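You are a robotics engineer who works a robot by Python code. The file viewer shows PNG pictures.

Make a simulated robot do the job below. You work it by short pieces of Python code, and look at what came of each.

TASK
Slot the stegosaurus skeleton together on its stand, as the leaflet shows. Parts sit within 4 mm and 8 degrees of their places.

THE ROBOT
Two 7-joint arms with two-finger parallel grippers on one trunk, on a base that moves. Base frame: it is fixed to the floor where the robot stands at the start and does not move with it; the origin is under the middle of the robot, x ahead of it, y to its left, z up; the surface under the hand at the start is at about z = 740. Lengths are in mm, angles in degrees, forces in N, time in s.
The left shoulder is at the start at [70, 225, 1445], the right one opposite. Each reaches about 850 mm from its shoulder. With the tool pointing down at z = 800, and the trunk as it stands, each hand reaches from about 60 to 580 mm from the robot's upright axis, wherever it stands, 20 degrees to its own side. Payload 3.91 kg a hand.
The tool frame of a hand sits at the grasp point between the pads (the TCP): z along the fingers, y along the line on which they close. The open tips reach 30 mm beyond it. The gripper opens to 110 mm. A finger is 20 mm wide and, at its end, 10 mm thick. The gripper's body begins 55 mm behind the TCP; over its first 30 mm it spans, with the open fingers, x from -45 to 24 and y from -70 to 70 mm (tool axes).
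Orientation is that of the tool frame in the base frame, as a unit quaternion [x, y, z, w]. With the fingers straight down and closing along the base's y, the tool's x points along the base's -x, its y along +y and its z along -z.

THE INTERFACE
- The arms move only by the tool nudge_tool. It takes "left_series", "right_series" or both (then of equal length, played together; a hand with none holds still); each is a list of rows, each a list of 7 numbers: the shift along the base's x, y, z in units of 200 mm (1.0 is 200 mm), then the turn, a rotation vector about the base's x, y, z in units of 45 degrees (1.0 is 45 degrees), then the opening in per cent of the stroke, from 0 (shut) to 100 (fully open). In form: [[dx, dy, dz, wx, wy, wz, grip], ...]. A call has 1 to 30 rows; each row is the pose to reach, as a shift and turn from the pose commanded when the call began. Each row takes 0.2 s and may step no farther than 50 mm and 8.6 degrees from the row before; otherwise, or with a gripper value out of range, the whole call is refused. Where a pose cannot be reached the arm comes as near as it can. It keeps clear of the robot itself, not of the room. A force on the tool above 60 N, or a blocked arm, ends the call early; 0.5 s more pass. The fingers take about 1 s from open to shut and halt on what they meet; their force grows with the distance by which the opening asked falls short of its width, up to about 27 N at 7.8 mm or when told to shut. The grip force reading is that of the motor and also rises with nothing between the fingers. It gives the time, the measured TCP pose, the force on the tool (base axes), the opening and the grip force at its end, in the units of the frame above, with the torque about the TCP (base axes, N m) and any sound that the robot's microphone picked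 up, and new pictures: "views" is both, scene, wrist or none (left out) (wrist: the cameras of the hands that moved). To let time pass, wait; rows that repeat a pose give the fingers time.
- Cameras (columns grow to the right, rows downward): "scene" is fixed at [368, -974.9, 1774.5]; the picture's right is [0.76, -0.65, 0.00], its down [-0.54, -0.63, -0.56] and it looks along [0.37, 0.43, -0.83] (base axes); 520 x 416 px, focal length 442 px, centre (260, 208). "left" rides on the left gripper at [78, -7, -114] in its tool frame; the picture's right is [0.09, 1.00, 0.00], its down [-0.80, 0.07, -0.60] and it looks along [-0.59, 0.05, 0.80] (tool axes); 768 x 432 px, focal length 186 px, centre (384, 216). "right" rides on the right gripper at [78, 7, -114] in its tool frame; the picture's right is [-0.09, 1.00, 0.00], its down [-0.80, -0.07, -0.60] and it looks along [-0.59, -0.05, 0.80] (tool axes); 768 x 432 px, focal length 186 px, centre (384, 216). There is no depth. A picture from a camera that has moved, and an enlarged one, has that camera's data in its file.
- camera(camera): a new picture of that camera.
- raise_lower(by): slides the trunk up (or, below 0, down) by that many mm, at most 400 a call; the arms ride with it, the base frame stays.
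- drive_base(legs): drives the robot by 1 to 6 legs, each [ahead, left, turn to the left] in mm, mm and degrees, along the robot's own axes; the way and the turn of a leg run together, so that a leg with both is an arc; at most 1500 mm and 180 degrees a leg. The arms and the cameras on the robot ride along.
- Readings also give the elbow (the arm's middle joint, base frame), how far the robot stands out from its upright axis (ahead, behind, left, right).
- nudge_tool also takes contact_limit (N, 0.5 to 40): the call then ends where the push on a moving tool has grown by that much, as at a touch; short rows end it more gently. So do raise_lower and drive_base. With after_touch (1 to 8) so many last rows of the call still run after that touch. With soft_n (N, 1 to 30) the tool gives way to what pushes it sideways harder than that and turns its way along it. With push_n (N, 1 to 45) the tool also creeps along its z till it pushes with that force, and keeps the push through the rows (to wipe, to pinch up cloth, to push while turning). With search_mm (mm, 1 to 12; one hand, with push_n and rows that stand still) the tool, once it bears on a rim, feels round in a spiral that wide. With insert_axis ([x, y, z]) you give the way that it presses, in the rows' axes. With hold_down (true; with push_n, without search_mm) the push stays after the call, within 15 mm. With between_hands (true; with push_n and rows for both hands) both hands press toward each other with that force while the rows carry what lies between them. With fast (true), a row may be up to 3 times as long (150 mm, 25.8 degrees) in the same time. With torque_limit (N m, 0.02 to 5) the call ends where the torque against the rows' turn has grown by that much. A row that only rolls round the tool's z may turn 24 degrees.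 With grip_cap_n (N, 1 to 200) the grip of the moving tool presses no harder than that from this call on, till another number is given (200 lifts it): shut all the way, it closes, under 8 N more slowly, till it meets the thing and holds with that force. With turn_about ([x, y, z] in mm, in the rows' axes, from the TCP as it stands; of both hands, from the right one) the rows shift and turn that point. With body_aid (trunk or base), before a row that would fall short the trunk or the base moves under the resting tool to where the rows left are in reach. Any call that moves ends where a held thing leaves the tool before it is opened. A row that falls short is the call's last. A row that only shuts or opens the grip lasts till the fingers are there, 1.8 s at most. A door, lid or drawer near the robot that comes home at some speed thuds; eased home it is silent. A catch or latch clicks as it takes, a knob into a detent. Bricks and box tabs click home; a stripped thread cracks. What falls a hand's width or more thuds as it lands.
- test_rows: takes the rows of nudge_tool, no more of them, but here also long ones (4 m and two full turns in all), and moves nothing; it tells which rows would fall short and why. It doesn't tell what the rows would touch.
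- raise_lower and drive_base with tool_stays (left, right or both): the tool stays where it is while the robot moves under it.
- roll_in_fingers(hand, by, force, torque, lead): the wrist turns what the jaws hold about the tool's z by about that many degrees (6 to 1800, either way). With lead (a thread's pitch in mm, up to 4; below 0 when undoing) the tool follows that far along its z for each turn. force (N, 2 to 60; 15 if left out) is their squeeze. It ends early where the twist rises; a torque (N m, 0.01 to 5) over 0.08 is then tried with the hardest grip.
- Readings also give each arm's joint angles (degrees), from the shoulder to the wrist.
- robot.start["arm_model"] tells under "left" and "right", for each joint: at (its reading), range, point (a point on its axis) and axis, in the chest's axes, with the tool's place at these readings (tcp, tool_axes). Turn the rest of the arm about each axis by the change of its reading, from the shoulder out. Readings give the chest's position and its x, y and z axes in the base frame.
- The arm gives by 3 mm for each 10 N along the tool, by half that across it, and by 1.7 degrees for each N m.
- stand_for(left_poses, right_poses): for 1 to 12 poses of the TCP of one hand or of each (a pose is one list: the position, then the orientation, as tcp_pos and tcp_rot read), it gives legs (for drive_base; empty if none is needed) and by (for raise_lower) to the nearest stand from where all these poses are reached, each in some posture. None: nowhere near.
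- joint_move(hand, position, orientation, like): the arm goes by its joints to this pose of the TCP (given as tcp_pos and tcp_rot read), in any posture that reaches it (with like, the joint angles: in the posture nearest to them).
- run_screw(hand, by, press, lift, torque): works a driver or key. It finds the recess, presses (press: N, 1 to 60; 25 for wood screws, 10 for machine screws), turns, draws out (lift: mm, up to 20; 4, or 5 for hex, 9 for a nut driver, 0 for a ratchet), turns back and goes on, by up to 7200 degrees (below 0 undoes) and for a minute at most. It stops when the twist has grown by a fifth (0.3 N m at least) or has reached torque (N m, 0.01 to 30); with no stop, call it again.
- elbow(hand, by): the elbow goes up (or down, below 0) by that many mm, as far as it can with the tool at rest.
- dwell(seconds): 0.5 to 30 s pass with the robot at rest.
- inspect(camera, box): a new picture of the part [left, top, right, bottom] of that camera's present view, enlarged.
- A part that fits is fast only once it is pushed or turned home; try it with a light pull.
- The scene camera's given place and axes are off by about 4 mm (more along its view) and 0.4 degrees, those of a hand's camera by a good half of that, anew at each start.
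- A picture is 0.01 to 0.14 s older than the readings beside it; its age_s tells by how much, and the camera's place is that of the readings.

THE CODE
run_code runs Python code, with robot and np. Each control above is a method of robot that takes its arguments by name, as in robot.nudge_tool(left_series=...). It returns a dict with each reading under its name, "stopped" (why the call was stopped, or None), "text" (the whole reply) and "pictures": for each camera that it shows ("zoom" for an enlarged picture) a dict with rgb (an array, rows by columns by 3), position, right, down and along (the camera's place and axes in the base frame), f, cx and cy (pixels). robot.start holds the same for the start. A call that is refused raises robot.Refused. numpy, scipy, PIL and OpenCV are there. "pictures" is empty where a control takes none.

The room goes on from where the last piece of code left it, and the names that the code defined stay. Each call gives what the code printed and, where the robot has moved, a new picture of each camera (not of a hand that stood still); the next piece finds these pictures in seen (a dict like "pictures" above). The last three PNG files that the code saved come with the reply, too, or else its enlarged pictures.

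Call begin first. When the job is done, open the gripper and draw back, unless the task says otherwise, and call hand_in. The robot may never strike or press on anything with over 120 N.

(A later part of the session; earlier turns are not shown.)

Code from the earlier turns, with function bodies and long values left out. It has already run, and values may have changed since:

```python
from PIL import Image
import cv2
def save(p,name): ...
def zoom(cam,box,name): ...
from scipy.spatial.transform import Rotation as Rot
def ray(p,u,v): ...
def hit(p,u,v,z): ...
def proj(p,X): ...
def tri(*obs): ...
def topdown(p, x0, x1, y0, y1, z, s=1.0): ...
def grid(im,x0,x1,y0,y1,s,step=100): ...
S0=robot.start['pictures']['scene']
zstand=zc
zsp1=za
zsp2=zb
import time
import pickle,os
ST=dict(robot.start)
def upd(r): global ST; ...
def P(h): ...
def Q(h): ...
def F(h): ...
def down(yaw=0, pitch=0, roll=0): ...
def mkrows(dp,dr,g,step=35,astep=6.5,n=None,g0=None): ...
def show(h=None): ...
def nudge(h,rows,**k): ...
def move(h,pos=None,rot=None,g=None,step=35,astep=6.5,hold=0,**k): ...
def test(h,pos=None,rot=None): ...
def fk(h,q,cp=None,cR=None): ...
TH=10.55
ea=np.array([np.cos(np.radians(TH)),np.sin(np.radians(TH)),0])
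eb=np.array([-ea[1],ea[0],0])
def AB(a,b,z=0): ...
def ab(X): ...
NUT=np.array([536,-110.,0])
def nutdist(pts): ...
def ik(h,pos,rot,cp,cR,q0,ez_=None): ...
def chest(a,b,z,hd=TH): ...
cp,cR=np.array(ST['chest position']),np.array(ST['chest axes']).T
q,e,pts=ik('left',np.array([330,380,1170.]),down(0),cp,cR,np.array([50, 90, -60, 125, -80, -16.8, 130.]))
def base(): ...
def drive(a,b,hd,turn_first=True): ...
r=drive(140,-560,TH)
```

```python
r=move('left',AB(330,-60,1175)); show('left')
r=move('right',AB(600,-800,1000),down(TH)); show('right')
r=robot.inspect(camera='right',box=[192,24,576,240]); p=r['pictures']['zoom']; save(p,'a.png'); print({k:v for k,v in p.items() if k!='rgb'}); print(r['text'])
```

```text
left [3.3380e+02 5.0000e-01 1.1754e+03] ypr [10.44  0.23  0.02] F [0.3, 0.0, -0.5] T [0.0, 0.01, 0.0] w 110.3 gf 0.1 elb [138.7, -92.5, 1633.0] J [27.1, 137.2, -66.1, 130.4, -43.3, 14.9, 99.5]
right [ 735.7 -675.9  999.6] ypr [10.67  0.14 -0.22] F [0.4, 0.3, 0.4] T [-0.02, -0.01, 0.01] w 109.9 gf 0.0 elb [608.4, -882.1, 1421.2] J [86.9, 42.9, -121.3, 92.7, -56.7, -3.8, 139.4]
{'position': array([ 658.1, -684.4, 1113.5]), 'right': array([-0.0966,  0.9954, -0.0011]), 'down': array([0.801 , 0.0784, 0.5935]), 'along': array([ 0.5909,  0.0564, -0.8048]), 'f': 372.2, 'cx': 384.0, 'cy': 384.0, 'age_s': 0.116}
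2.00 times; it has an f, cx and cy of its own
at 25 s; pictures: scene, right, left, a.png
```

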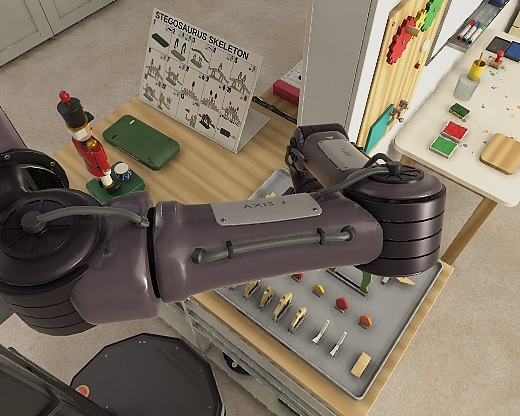

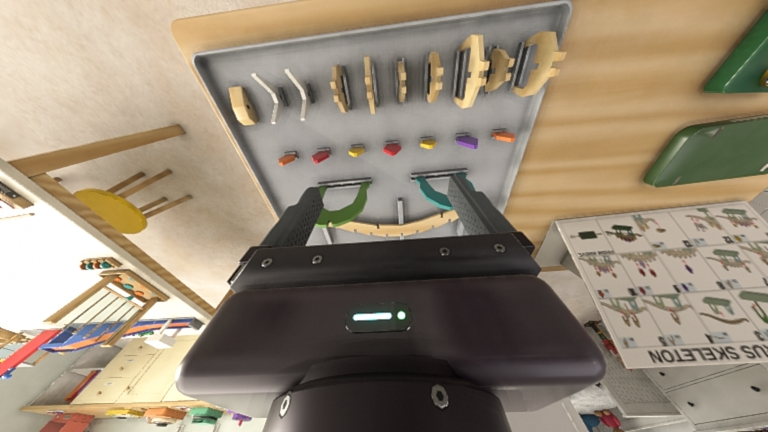

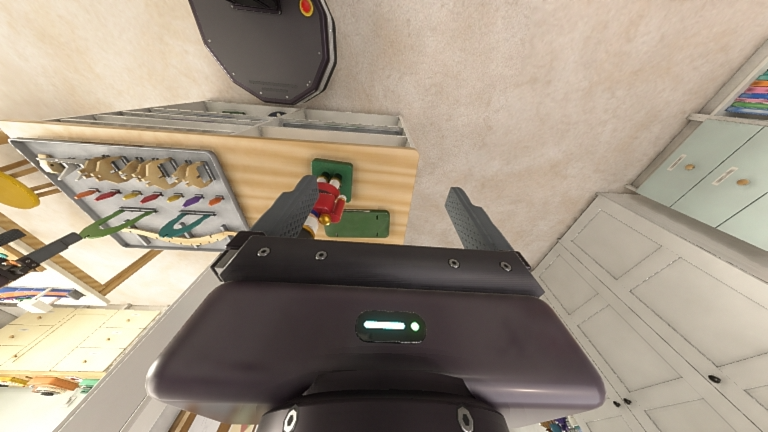

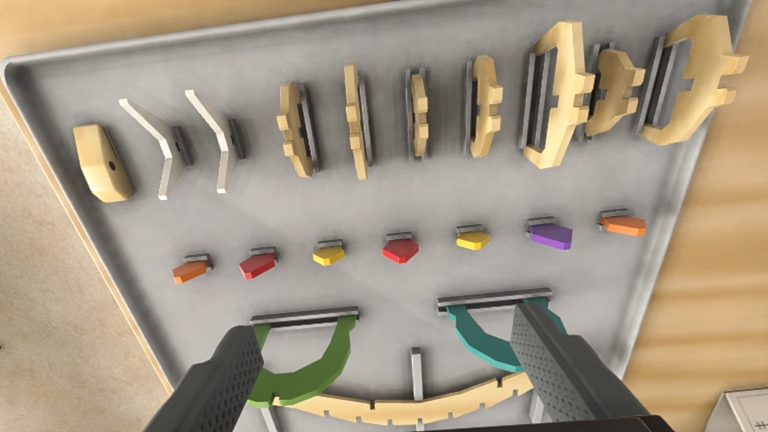

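```python
def mosaic(cam,box,k):
    W,H=(520,416) if cam=='scene' else (768,432)
    tw,th=W/k,H/k
    l,t,r_,b=box; nx=int(np.ceil((r_-l)/tw-1e-6)); ny=int(np.ceil((b-t)/th-1e-6))
    l=min(l,W-nx*tw); t=min(t,H-ny*th)
    im=np.zeros((ny*H,nx*W,3),'uint8'); p0=None
    for j in range(ny):
        for i in range(nx):
            p=robot.inspect(camera=cam,box=[l+i*tw,t+j*th,l+(i+1)*tw,t+(j+1)*th])['pictures']['zoom']
            im[j*H:(j+1)*H,i*W:(i+1)*W]=p['rgb']
            if p0 is None: p0=dict(p)
            else: assert abs(p['cx']+i*W-p0['cx'])<0.3 and abs(p['cy']+j*H-p0['cy'])<0.3,(p['cx'],p['cy'],p0['cx'],p0['cy'])
    p0['rgb']=im; p0['cam']=cam
    if cam!='scene': p0['tcp']=P(cam); p0['q']=Q(cam).as_quat(); p0['w']=ST[cam+'_grip_width']
    return p0
def rest(s=0.5): return upd(robot.dwell(seconds=s))
V={}
t0=time.time()
for n,(a,b,z,yw,pt,rl) in enumerate([(740,-800,950,0,0,0),(720,-660,950,0,0,0),(720,-930,950,0,0,0),(740,-880,950,60,0,0),(740,-860,950,100,0,0)]):
    r=move('right',AB(a,b,z),down(TH+yw,pt,rl)); rest(); show('right')
    V['t%d'%n]=mosaic('right',[0,0,768,288],3); print(time.time()-t0)
save(V['t0'],'a.png');save(V['t4'],'b.png')
```

```text
right [ 874.3 -652.1  950. ] ypr [10.55 -0.02  0.23] F [-0.3, 0.1, 0.4] T [-0.03, 0.0, 0.02] w 109.9 gf 0.1 elb [638.3, -746.7, 1363.2] J [76.0, 15.3, -123.9, 38.3, -53.9, 18.9, 123.4]
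14.826656341552734
right [ 827.  -516.8  950.5] ypr [10.55 -0.02  0.23] F [-0.6, -0.5, -0.3] T [-0.04, -0.01, -0.04] w 109.9 gf 0.2 elb [628.5, -680.0, 1358.9] J [75.0, 3.0, -120.1, 39.9, -57.7, 12.4, 134.6]
27.34338617324829
right [ 880.  -782.8  950.2] ypr [ 1.021e+01 -1.100e-01 -1.000e-02] F [0.1, 0.1, 0.5] T [-0.04, 0.01, 0.04] w 109.9 gf 0.0 elb [629.3, -810.2, 1369.4] J [76.3, 28.1, -126.3, 39.6, -50.4, 22.1, 114.1]
39.827964782714844
right [ 887.8 -728.1  949.7] ypr [7.046e+01 2.500e-01 4.000e-02] F [-0.5, 0.7, 0.6] T [0.01, 0.02, 0.03] w 109.9 gf 0.0 elb [634.8, -770.5, 1362.6] J [75.2, 20.4, -125.8, 34.0, -52.8, 23.1, 56.1]
54.82694339752197
right [ 884.2 -711.2  950.3] ypr [ 1.1052e+02 -7.0000e-02 -9.0000e-02] F [-0.7, -1.5, 0.0] T [0.02, 0.0, -0.03] w 109.9 gf 0.2 elb [634.2, -771.5, 1364.3] J [75.4, 19.6, -125.6, 35.7, -52.4, 22.0, 18.3]
67.2166359424591
at 37 s; pictures: scene, right
```

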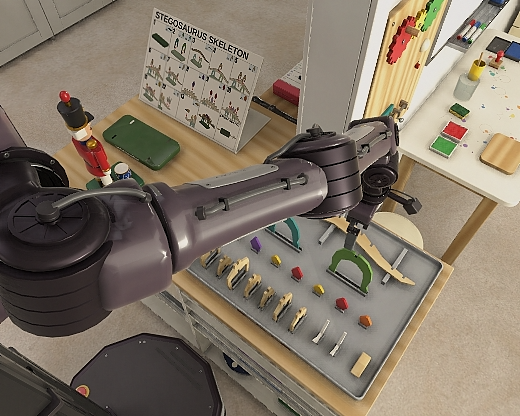

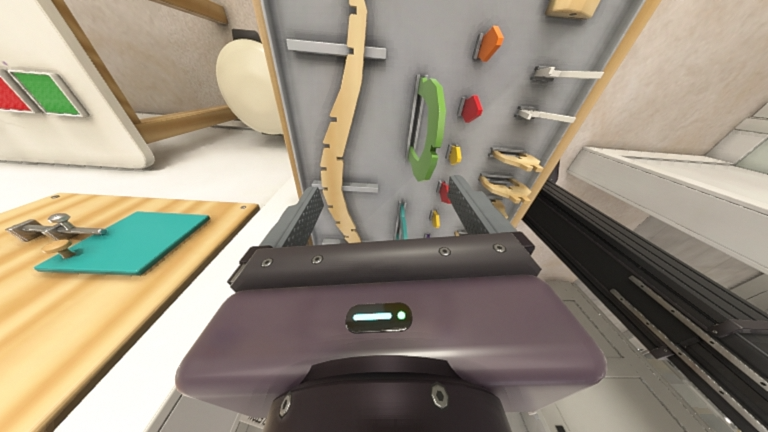

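View /workdir/runs/start0/a.png

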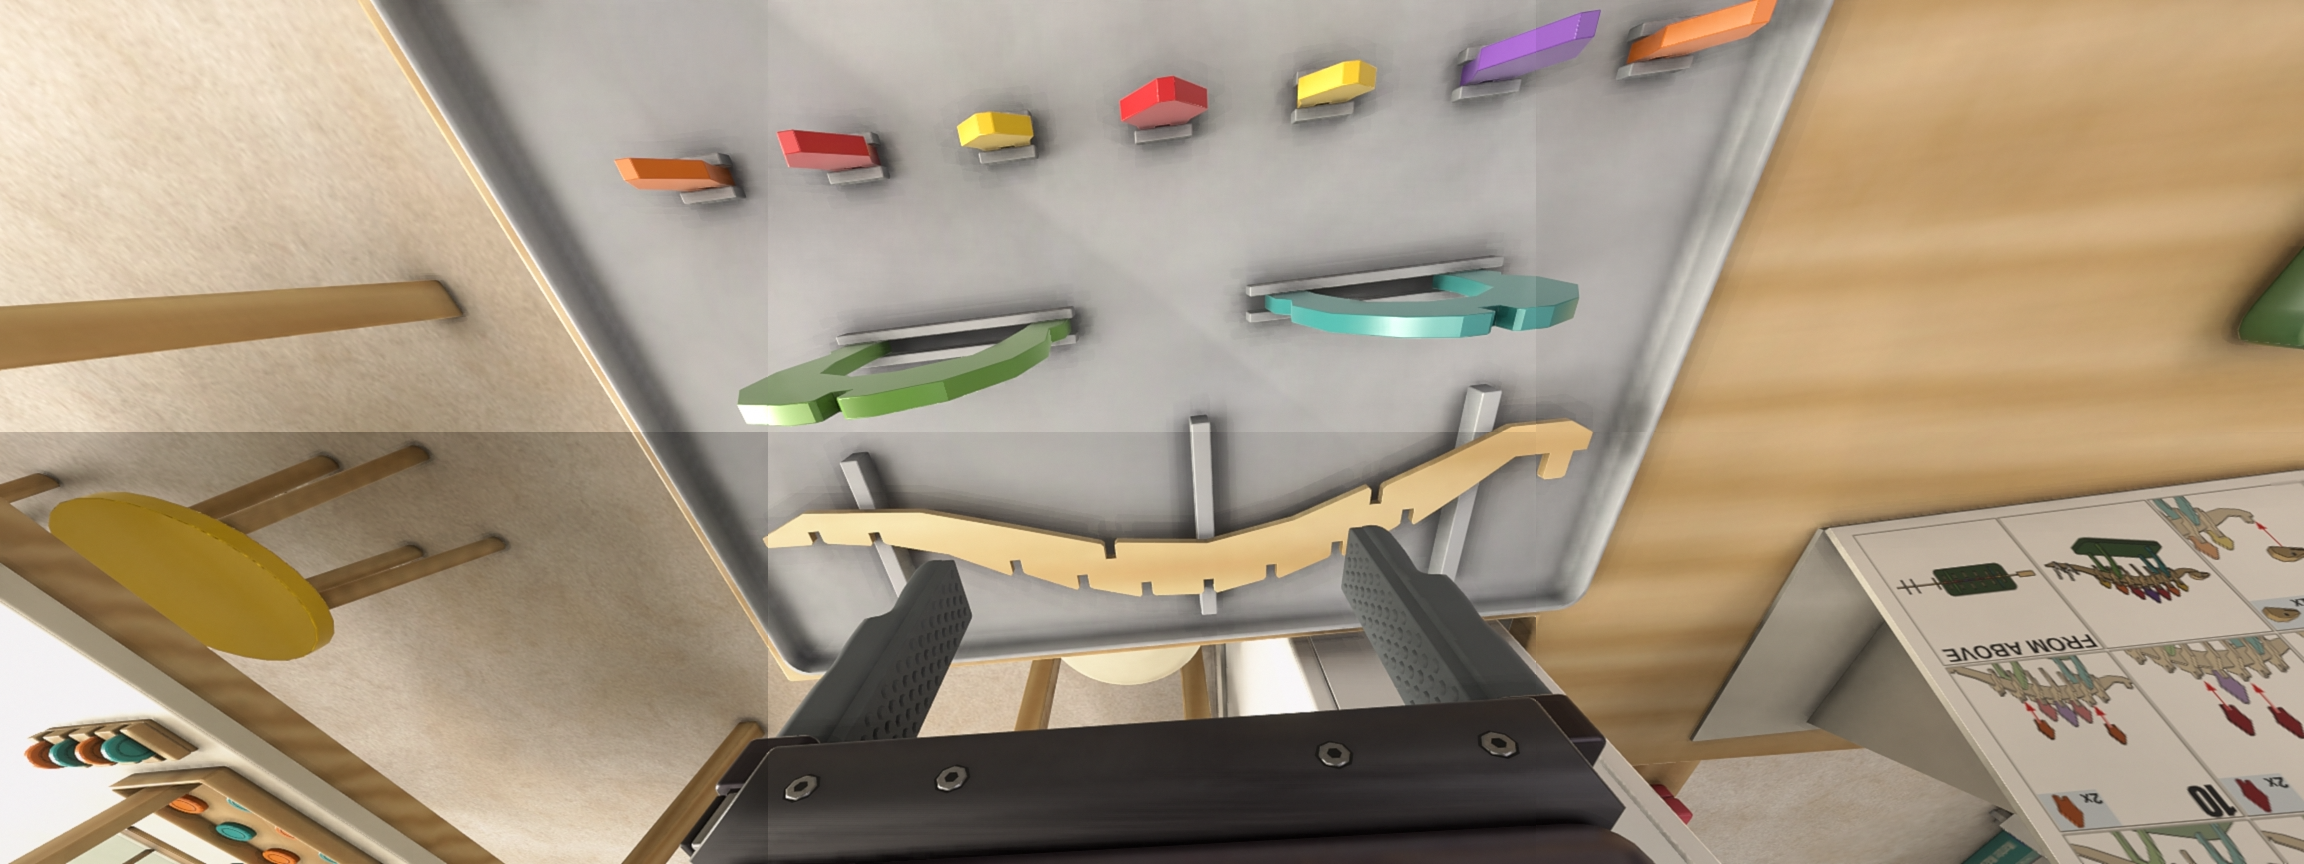

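View /workdir/runs/start0/b.png

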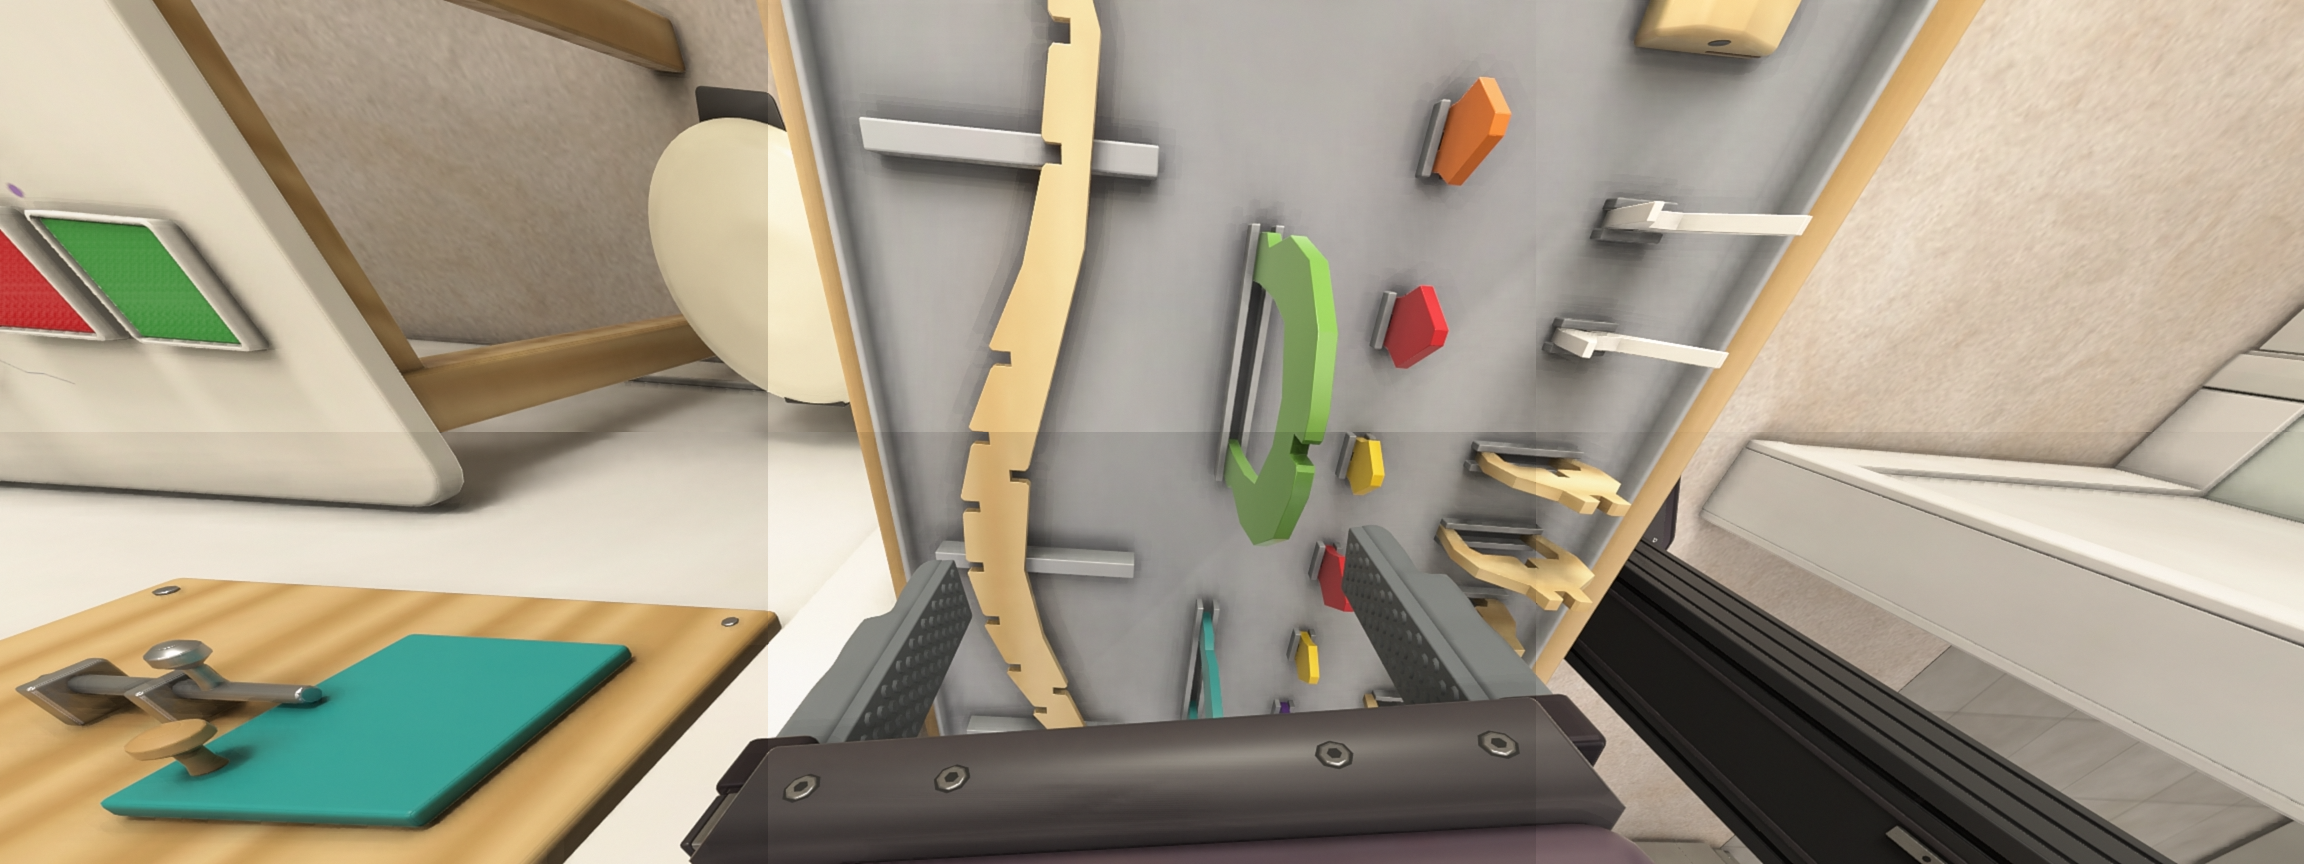

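```python
print(tri((V['t0'],1110,557),(V['t4'],1010,476)))
for n,(a,b,z,yw,pt,rl) in enumerate([(720,-760,960,170,0,0),(700,-800,950,90,-25,0),(540,-950,900,90,-25,0),(540,-800,900,90,-25,0),(540,-680,900,90,-25,0),(560,-800,930,0,-25,0)],5):
    if n==7: move('right',AB(560,-950,950))
    if n==10: move('right',AB(540,-700,960))
    r=move('right',AB(a,b,z),down(TH+yw,pt,rl)); rest(); show('right')
    if r['stopped']: break
    V['t%d'%n]=mosaic('right',[0,0,768,288],3)
def rect(p,O,U,W,u0,u1,w0,w1,s):
    # image right = U, image down = W
    us=u0+(np.arange(int(round((u1-u0)*s)))+.5)/s; ws=w0+(np.arange(int(round((w1-w0)*s)))+.5)/s
    X=O+us[None,:,None]*U+ws[:,None,None]*W
    uv=(proj(p,X)-0.5).astype('float32')
    bad=((X-np.array(p['position']))@np.array(p['along']))<1; uv[bad]=-10
    return cv2.remap(np.asarray(p['rgb']).astype('uint8'),uv[...,0],uv[...,1],cv2.INTER_CUBIC)
```

```text
(array([ 949.68074915, -668.03105108,  772.6304862 ]), array([1.15, 1.15]))
right [ 847.2 -615.   959.2] ypr [-179.31   -0.57   -0.  ] F [0.2, 0.7, 0.4] T [-0.01, -0.01, 0.01] w 109.9 gf 0.1 elb [644.6, -746.4, 1384.7] J [80.4, 15.6, -127.5, 50.3, -52.0, 16.8, -36.6]
right [ 835.5 -658.1  950.9] ypr [100.82 -24.67  -0.12] F [0.6, 0.1, -1.1] T [-0.03, 0.03, 0.01] w 109.9 gf 0.1 elb [608.0, -837.1, 1333.2] J [64.5, 33.5, -94.0, 47.4, -56.1, 20.4, 14.4]
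right [ 705.2 -833.9  900.1] ypr [100.17 -24.68   0.18] F [-0.1, 0.2, -1.2] T [0.04, 0.0, 0.01] w 109.9 gf 0.0 elb [513.0, -960.6, 1341.6] J [48.8, 61.9, -91.7, 67.7, -45.2, 21.3, 5.4]
right [ 678.6 -686.9  899.7] ypr [100.27 -25.    -0.2 ] F [-0.2, -0.3, 0.3] T [0.0, 0.01, 0.04] w 109.9 gf 0.0 elb [526.0, -941.3, 1319.6] J [47.1, 55.6, -89.8, 83.5, -41.7, 4.7, 20.3]
right [ 654.4 -570.7  899.5] ypr [100.79 -24.96   0.11] F [-0.2, -0.3, 0.1] T [-0.01, 0.03, 0.04] w 109.9 gf 0.0 elb [552.0, -892.5, 1286.0] J [47.4, 43.4, -90.1, 86.0, -42.0, -6.1, 29.8]
right [ 698.1 -685.1  930.2] ypr [ 10.69 -25.42   0.06] F [0.3, 0.0, 0.2] T [0.02, 0.02, -0.01] w 109.9 gf 0.0 elb [483.7, -964.8, 1304.6] J [31.4, 59.5, -77.3, 104.1, -23.2, -43.2, 99.6]
at 56 s; pictures: scene, right, 125_zoom.png, 126_zoom.png, 127_zoom.png
```

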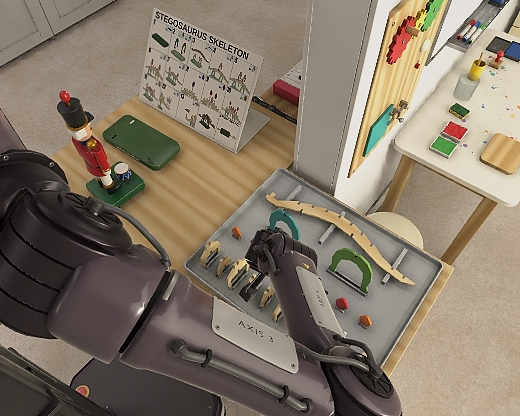

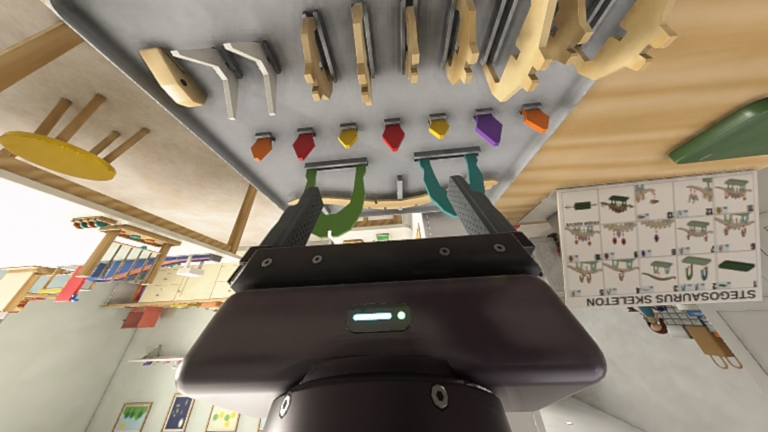

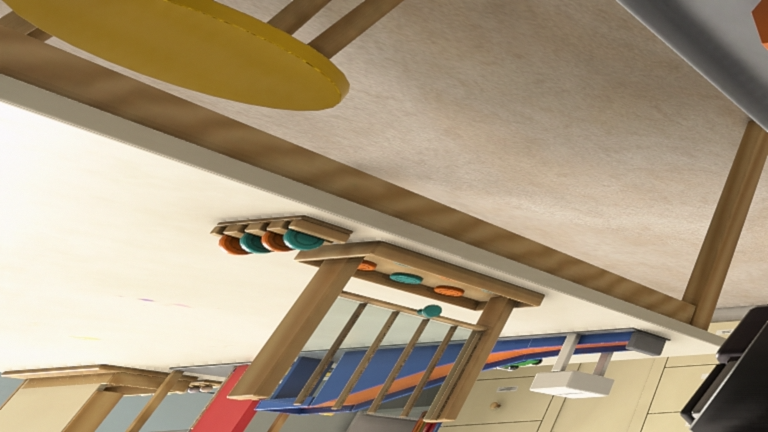

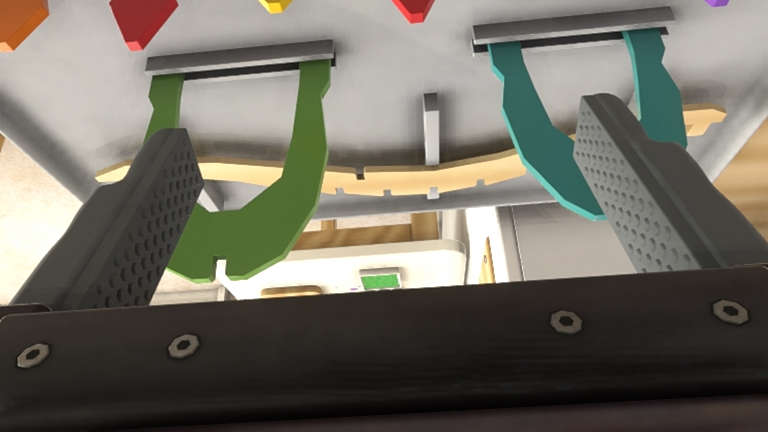

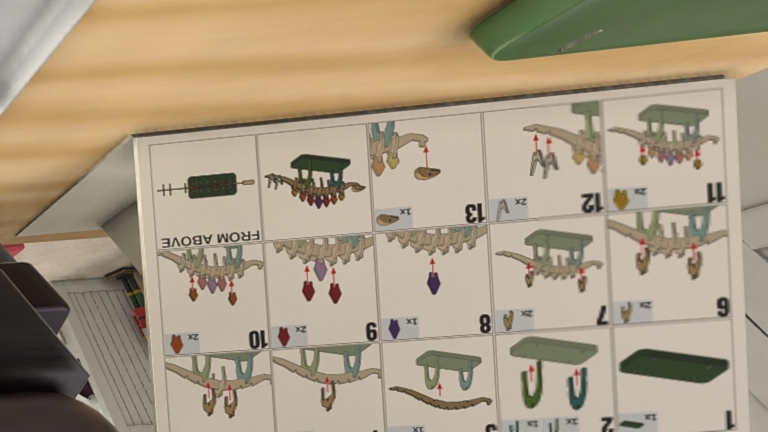

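```python
V['s_sp1']=zsp1;V['s_sp2']=zsp2;V['s_stand']=zstand
pickle.dump(V,open('V.pkl','wb'))
ims=[rect(V[k],AB(0,0,771),-eb,-ea,580,1060,-850,-730,2) for k in ['t0','t1','t2','t3','t4','t5']]
Image.fromarray(np.vstack(ims)).save('a.png')
```

```text
at 56 s; pictures: a.png
```

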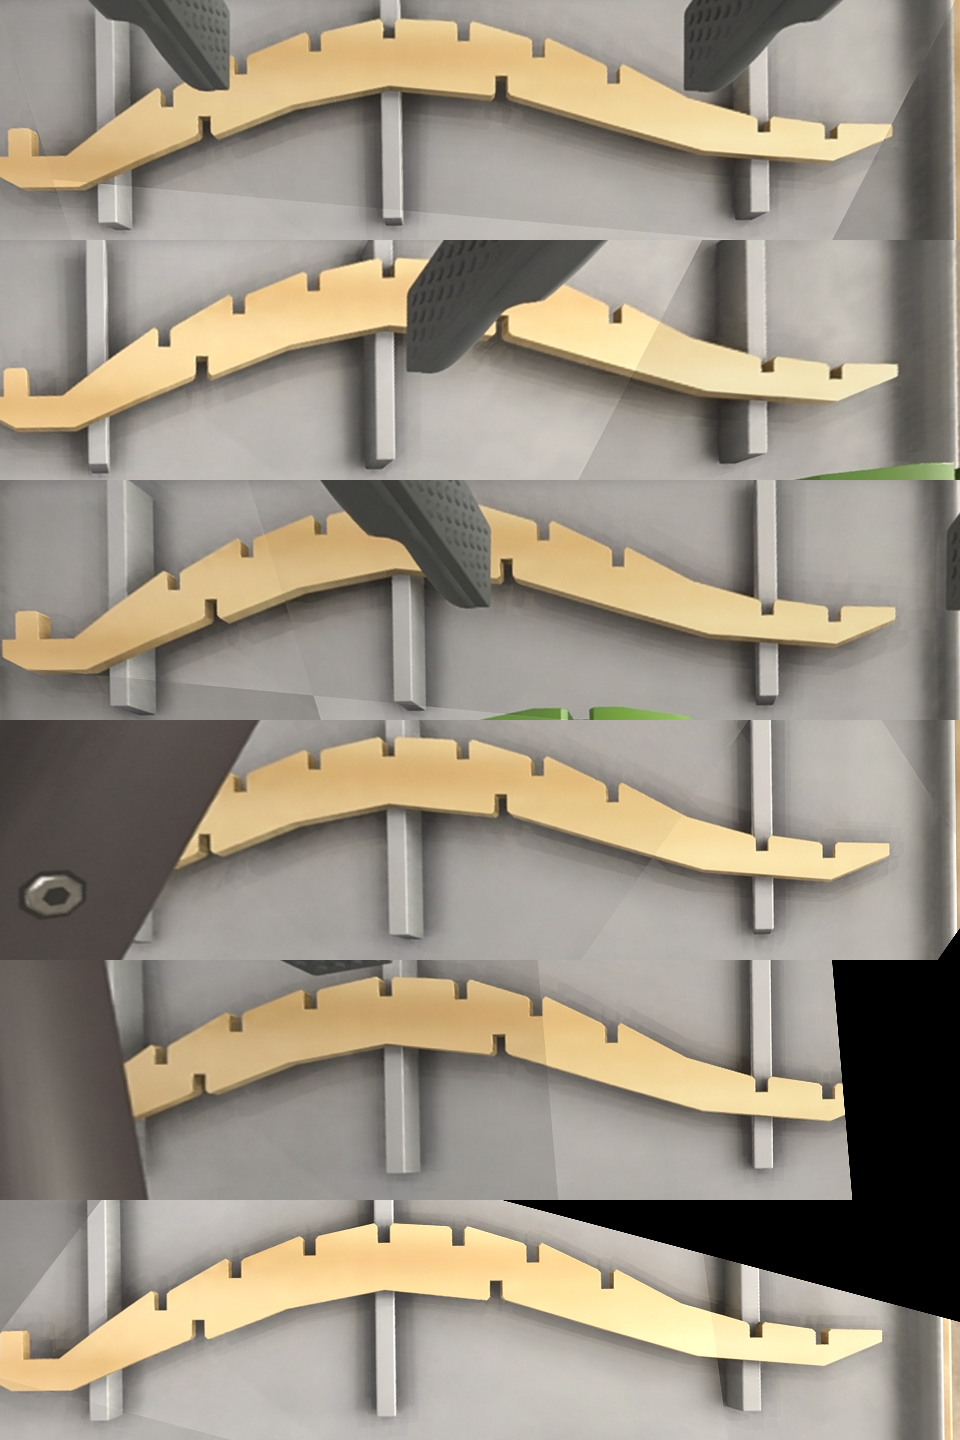

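```python
HD=TH+15
r=move('right',AB(620,-880,1020),down(TH))
r=drive(140,-560,HD)
show()
r=drive(140,-200,HD)
show(); print(ab(P('right')),nutdist(fk('right',ST['right_joint angles'])[0]))
```

```text
drive None [ 137.  -561.5] 26.1
left [ 192.5    8.1 1176.2] ypr [25.65  0.34  0.08] F [0.6, -0.3, -0.5] T [-0.01, -0.01, -0.05] w 110.3 gf 0.2 elb [33.5, -133.6, 1635.6] J [26.5, 137.5, -66.2, 130.5, -42.5, 15.0, 99.6]
right [ 811.5 -601.1 1020.4] ypr [25.9   0.16 -0.2 ] F [0.5, -0.5, 0.7] T [-0.03, -0.02, 0.0] w 109.9 gf 0.0 elb [643.9, -830.9, 1340.4] J [55.2, 52.7, -69.1, 82.5, -79.4, -19.2, 114.0]
drive None [ 138.6 -203.1] 26.0
left [ 128.1  361.  1176.7] ypr [25.65  0.2   0.16] F [-0.2, -0.4, -0.2] T [0.0, 0.01, 0.0] w 110.3 gf 0.1 elb [-34.5, 219.6, 1634.0] J [26.5, 137.6, -66.3, 130.6, -42.5, 15.0, 99.6]
right [ 746.3 -248.5 1019. ] ypr [25.88  0.03 -0.11] F [0.6, -0.7, 0.5] T [0.02, 0.01, 0.0] w 109.9 gf 0.1 elb [581.2, -477.0, 1339.8] J [55.1, 52.8, -69.1, 82.6, -79.3, -19.2, 114.0]
[ 688.18543698 -380.94191727 1019.        ] 220.31126868817083
at 62 s; pictures: scene, right, left
```

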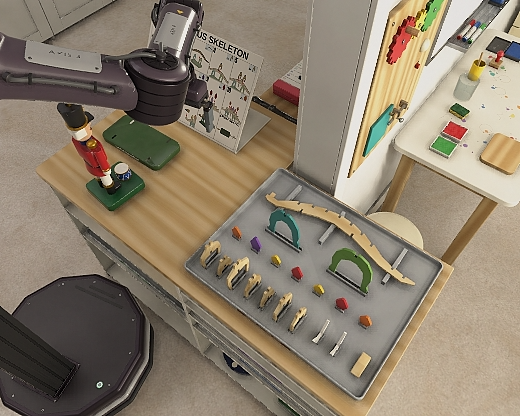

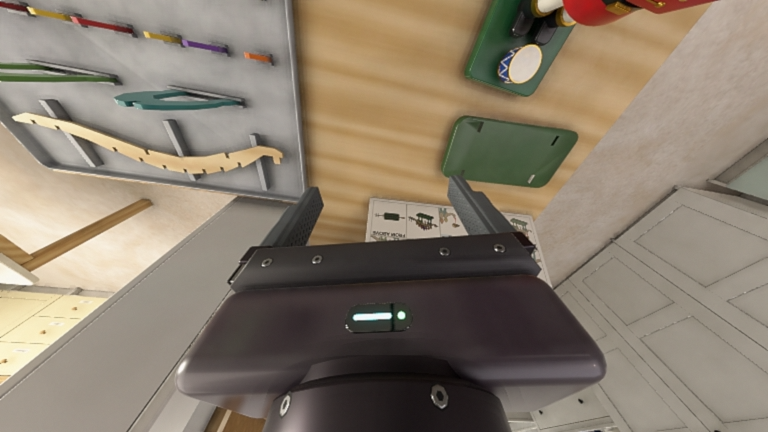

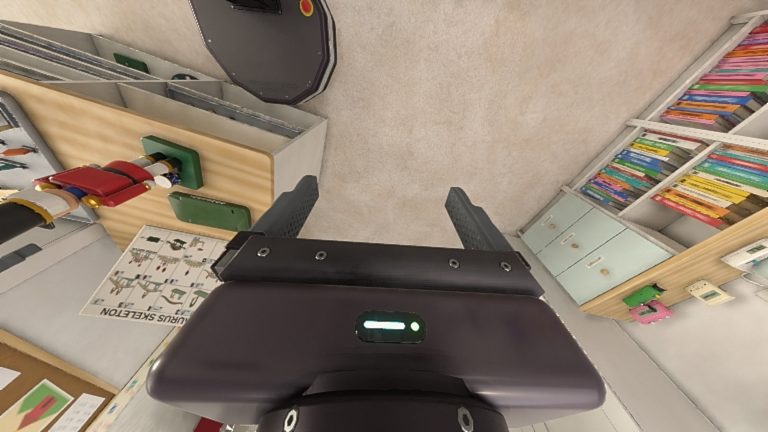

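```python
L=seen['left']
TR,_=tri((S0,264.5,56.5),(L,80,314)); BR,_2=tri((S0,236,152.5),(L,143,225)); BL=hit(S0,138,98.5,BR[2])
print(TR,_,BR,_2,BL,ab(TR),ab(BR),ab(BL))
def clear(h='right'):
    pts=fk(h,ST[h+'_joint angles'])[0]; return round(nutdist(pts))
for n,(a,b,z,yw,pt,rl) in enumerate([(700,-380,950,45,0,0),(700,-400,930,90,0,0),(690,-300,950,20,-25,0)]):
    r=move('right',AB(a,b,z),down(TH+yw,pt,rl)); rest(); show('right'); print(clear())
    if r['stopped']: break
    V['c%d'%n]=mosaic('right',[0,0,768,288],3)
def small(p,name,w=1150):
    im=Image.fromarray(np.asarray(p['rgb'] if isinstance(p,dict) else p).astype('uint8')); im.resize((w,int(im.height*w/im.width)),Image.LANCZOS).save(name)
small(np.vstack([V['c%d'%i]['rgb'] for i in range(3)]),'a.png',900)
```

```text
[1052.59423692 -192.69214154 1000.57201653] [1.97 1.97] [ 904.97746126 -232.22004592  742.97365743] [1.41 1.41] [802.30541895 173.12671205 742.97365743] [ 999.51998036 -382.15794885 1000.57201653] [ 847.16128942 -393.98998062  742.97365743] [820.44122615  23.30317855 742.97365743]
right [ 758.2 -242.9  953. ] ypr [55.69  0.    0.  ] F [0.7, 0.0, -0.1] T [-0.01, 0.03, -0.03] w 109.9 gf 0.0 elb [588.7, -450.5, 1328.8] J [56.4, 47.6, -80.7, 71.4, -66.9, -15.6, 78.9]
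212
right [ 762.1 -267.4  929.6] ypr [1.0046e+02 7.0000e-02 9.0000e-02] F [0.2, 0.1, -0.4] T [-0.02, 0.02, 0.01] w 109.9 gf 0.1 elb [592.1, -452.8, 1334.6] J [58.9, 48.2, -89.4, 68.6, -61.0, -10.7, 33.0]
228
right [ 733.3 -167.3  948.7] ypr [ 30.65 -24.77  -0.08] F [0.5, -0.2, -0.1] T [0.0, 0.0, -0.04] w 109.9 gf 0.1 elb [552.6, -492.1, 1303.9] J [41.3, 52.6, -75.3, 92.1, -35.4, -35.4, 98.9]
121
at 70 s; pictures: scene, right, a.png
```

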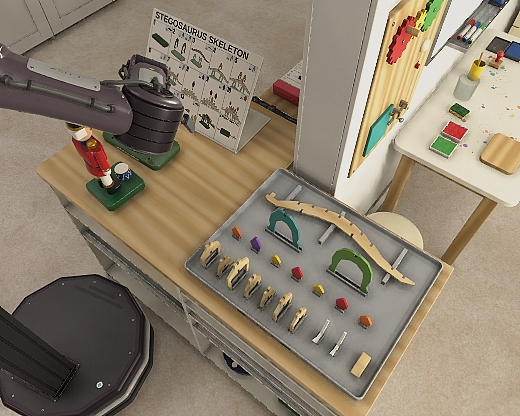

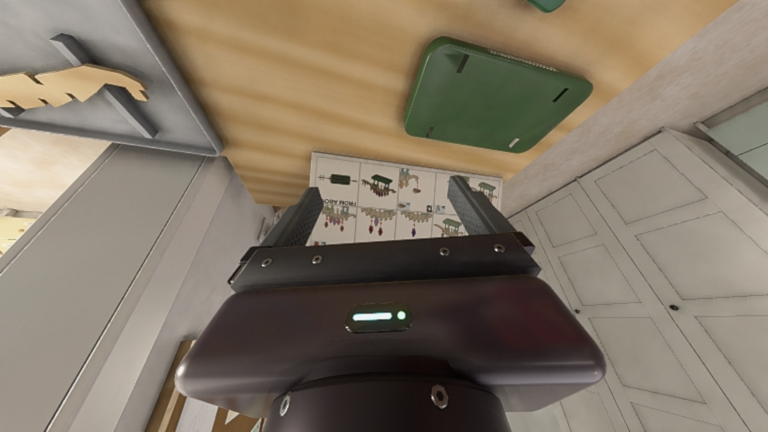

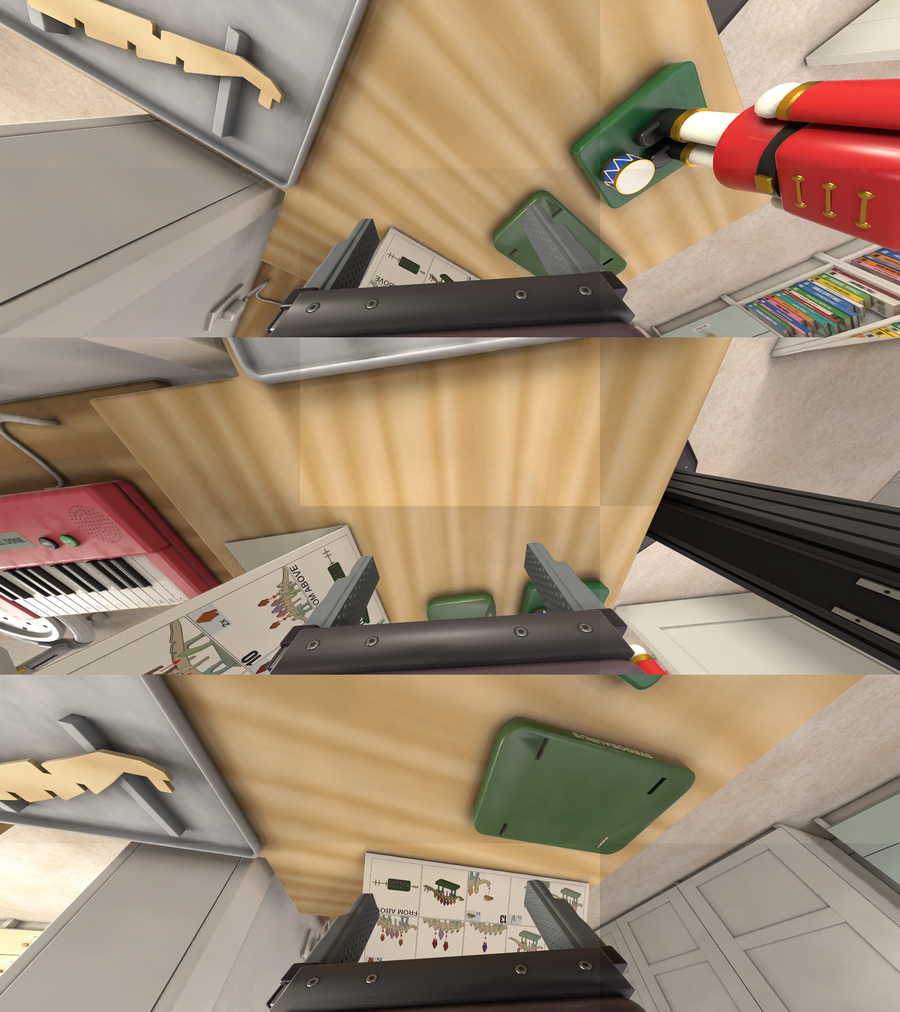

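```python
def boxpts(x,y,z,n=4):
    g=np.meshgrid(np.linspace(*x,n),np.linspace(*y,n),np.linspace(*z,n)); return np.stack([a.ravel() for a in g],-1)
cyl=np.array([[48*np.cos(t),48*np.sin(t),z] for t in np.linspace(0,2*np.pi,12,endpoint=False) for z in np.linspace(-300,-110,6)])
HAND=np.vstack([boxpts((-45,24),(-72,72),(-115,-55)),boxpts((40,105),(-30,40),(-140,-95)),boxpts((-10,10),(-70,70),(-55,30)),cyl])
LU=(BL-BR)/np.linalg.norm(BL-BR); LW=TR-BR; LW-=LU*(LW@LU); LH=np.linalg.norm(LW); LW/=LH; LN=np.cross(LW,LU); LL=np.linalg.norm(BL-BR)
def obst(X):
    r=np.linalg.norm(X[:,:2]-NUT[:2],axis=1)
    dn=np.minimum.reduce([np.hypot(np.maximum(r-R_,0),np.maximum(X[:,2]-zt,0)) for R_,zt in((58,960),(42,1080),(15,1115))]).min()
    d=X-BR; u=d@LU; w=d@LW
    dl=np.sqrt((u-np.clip(u,0,LL))**2+(w-np.clip(w,0,LH))**2+(d@LN)**2).min()
    a=X@ea;b=X@eb
    dp=np.hypot(np.maximum(895-a,0),b-np.clip(b,-745,-560)).min()
    return np.array([dn,dl,dp,X[:,2].min()-740])
def pathclear(h,pos,rot,extra=None):
    p0=P(h);q0=Q(h); dr=(rot*q0.inv()).as_rotvec(); pts=HAND if extra is None else np.vstack([HAND,extra])
    return np.min([obst((Rot.from_rotvec(dr*s)*q0).apply(pts)+p0+(pos-p0)*s) for s in np.linspace(0,1,15)],axis=0)
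def go(h,pos,rot=None,margin=20,extra=None,**k):
    if rot is None: rot=Q(h)
    pos=np.array(pos,float); c=pathclear(h,pos,rot,extra)
    if c[:3].min()<margin: raise Exception('too close (nut, leaflet, pillar, table): %s'%c.round())
    r=move(h,pos,rot,**k)
    if r['stopped']: raise Exception(r['stopped'])
    return r
for n,(a,b,z,yw,pt,rl) in enumerate([(790,-290,990,0,-20,0),(790,-260,990,45,0,0),(810,-250,990,90,0,0),(810,-280,1000,135,0,0),(790,-250,1000,90,0,25),(780,-200,1000,-10,0,0),(780,-330,950,20,-30,0)],3):
    r=go('right',AB(a,b,z),down(TH+yw,pt,rl)); rest(); show('right'); print(clear())
    V['c%d'%n]=mosaic('right',[0,0,768,288],3)
small(np.vstack([np.hstack([V['c%d'%i]['rgb'],V['c%d'%(i+1)]['rgb']]) for i in (3,5,7,8)]),'a.png',1400)
```

```text
right [ 829.  -141.   990.6] ypr [ 10.52 -20.13  -0.12] F [-0.1, 0.2, 0.1] T [0.01, 0.02, 0.02] w 109.9 gf 0.0 elb [587.9, -409.1, 1300.0] J [52.0, 37.8, -66.0, 69.3, -57.0, -37.5, 116.6]
204
right [ 824.5 -110.3  990.7] ypr [5.544e+01 5.000e-02 1.500e-01] F [-0.2, -0.2, -0.5] T [0.0, 0.03, 0.03] w 109.9 gf 0.1 elb [607.7, -290.8, 1334.9] J [66.8, 17.1, -75.1, 30.4, -73.9, -17.1, 68.4]
245
right [842.8 -98.3 990.1] ypr [ 1.0046e+02 -7.0000e-02 -9.0000e-02] F [0.1, 0.0, 0.0] T [-0.03, 0.02, 0.01] w 109.9 gf 0.0 elb [589.5, -216.3, 1349.7] J [73.3, 2.8, -117.4, 12.4, -65.7, 22.4, 33.9]
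239
right [ 844.6 -127.   998.6] ypr [145.56   0.18   0.19] F [0.5, 0.6, -0.1] T [0.01, 0.03, -0.02] w 109.9 gf 0.0 elb [617.9, -274.4, 1376.8] J [78.1, 15.0, -116.3, 32.5, -63.4, 17.2, -5.4]
269
right [ 823.3 -101.9 1001.5] ypr [ 1.0098e+02 -3.0000e-02 -2.5270e+01] F [0.5, -0.6, 0.5] T [0.03, 0.0, 0.01] w 109.9 gf 0.2 elb [620.2, -374.3, 1361.3] J [71.1, 34.4, -98.9, 72.1, -48.8, -28.2, 46.2]
187
right [804.2 -53.2 999.8] ypr [ 0.34  0.12 -0.23] F [-0.1, 0.8, -0.1] T [-0.01, 0.02, -0.05] w 109.9 gf 0.0 elb [594.6, -243.2, 1335.8] J [65.9, 7.9, -62.8, 22.4, -74.4, -29.7, 120.0]
233
right [ 828.  -182.2  951.2] ypr [ 30.53 -29.86   0.26] F [0.3, 0.3, 1.0] T [0.01, -0.02, 0.0] w 109.9 gf 0.0 elb [568.0, -468.6, 1309.9] J [47.3, 49.7, -77.7, 76.2, -29.6, -23.8, 91.3]
199
at 91 s; pictures: scene, right, a.png
```

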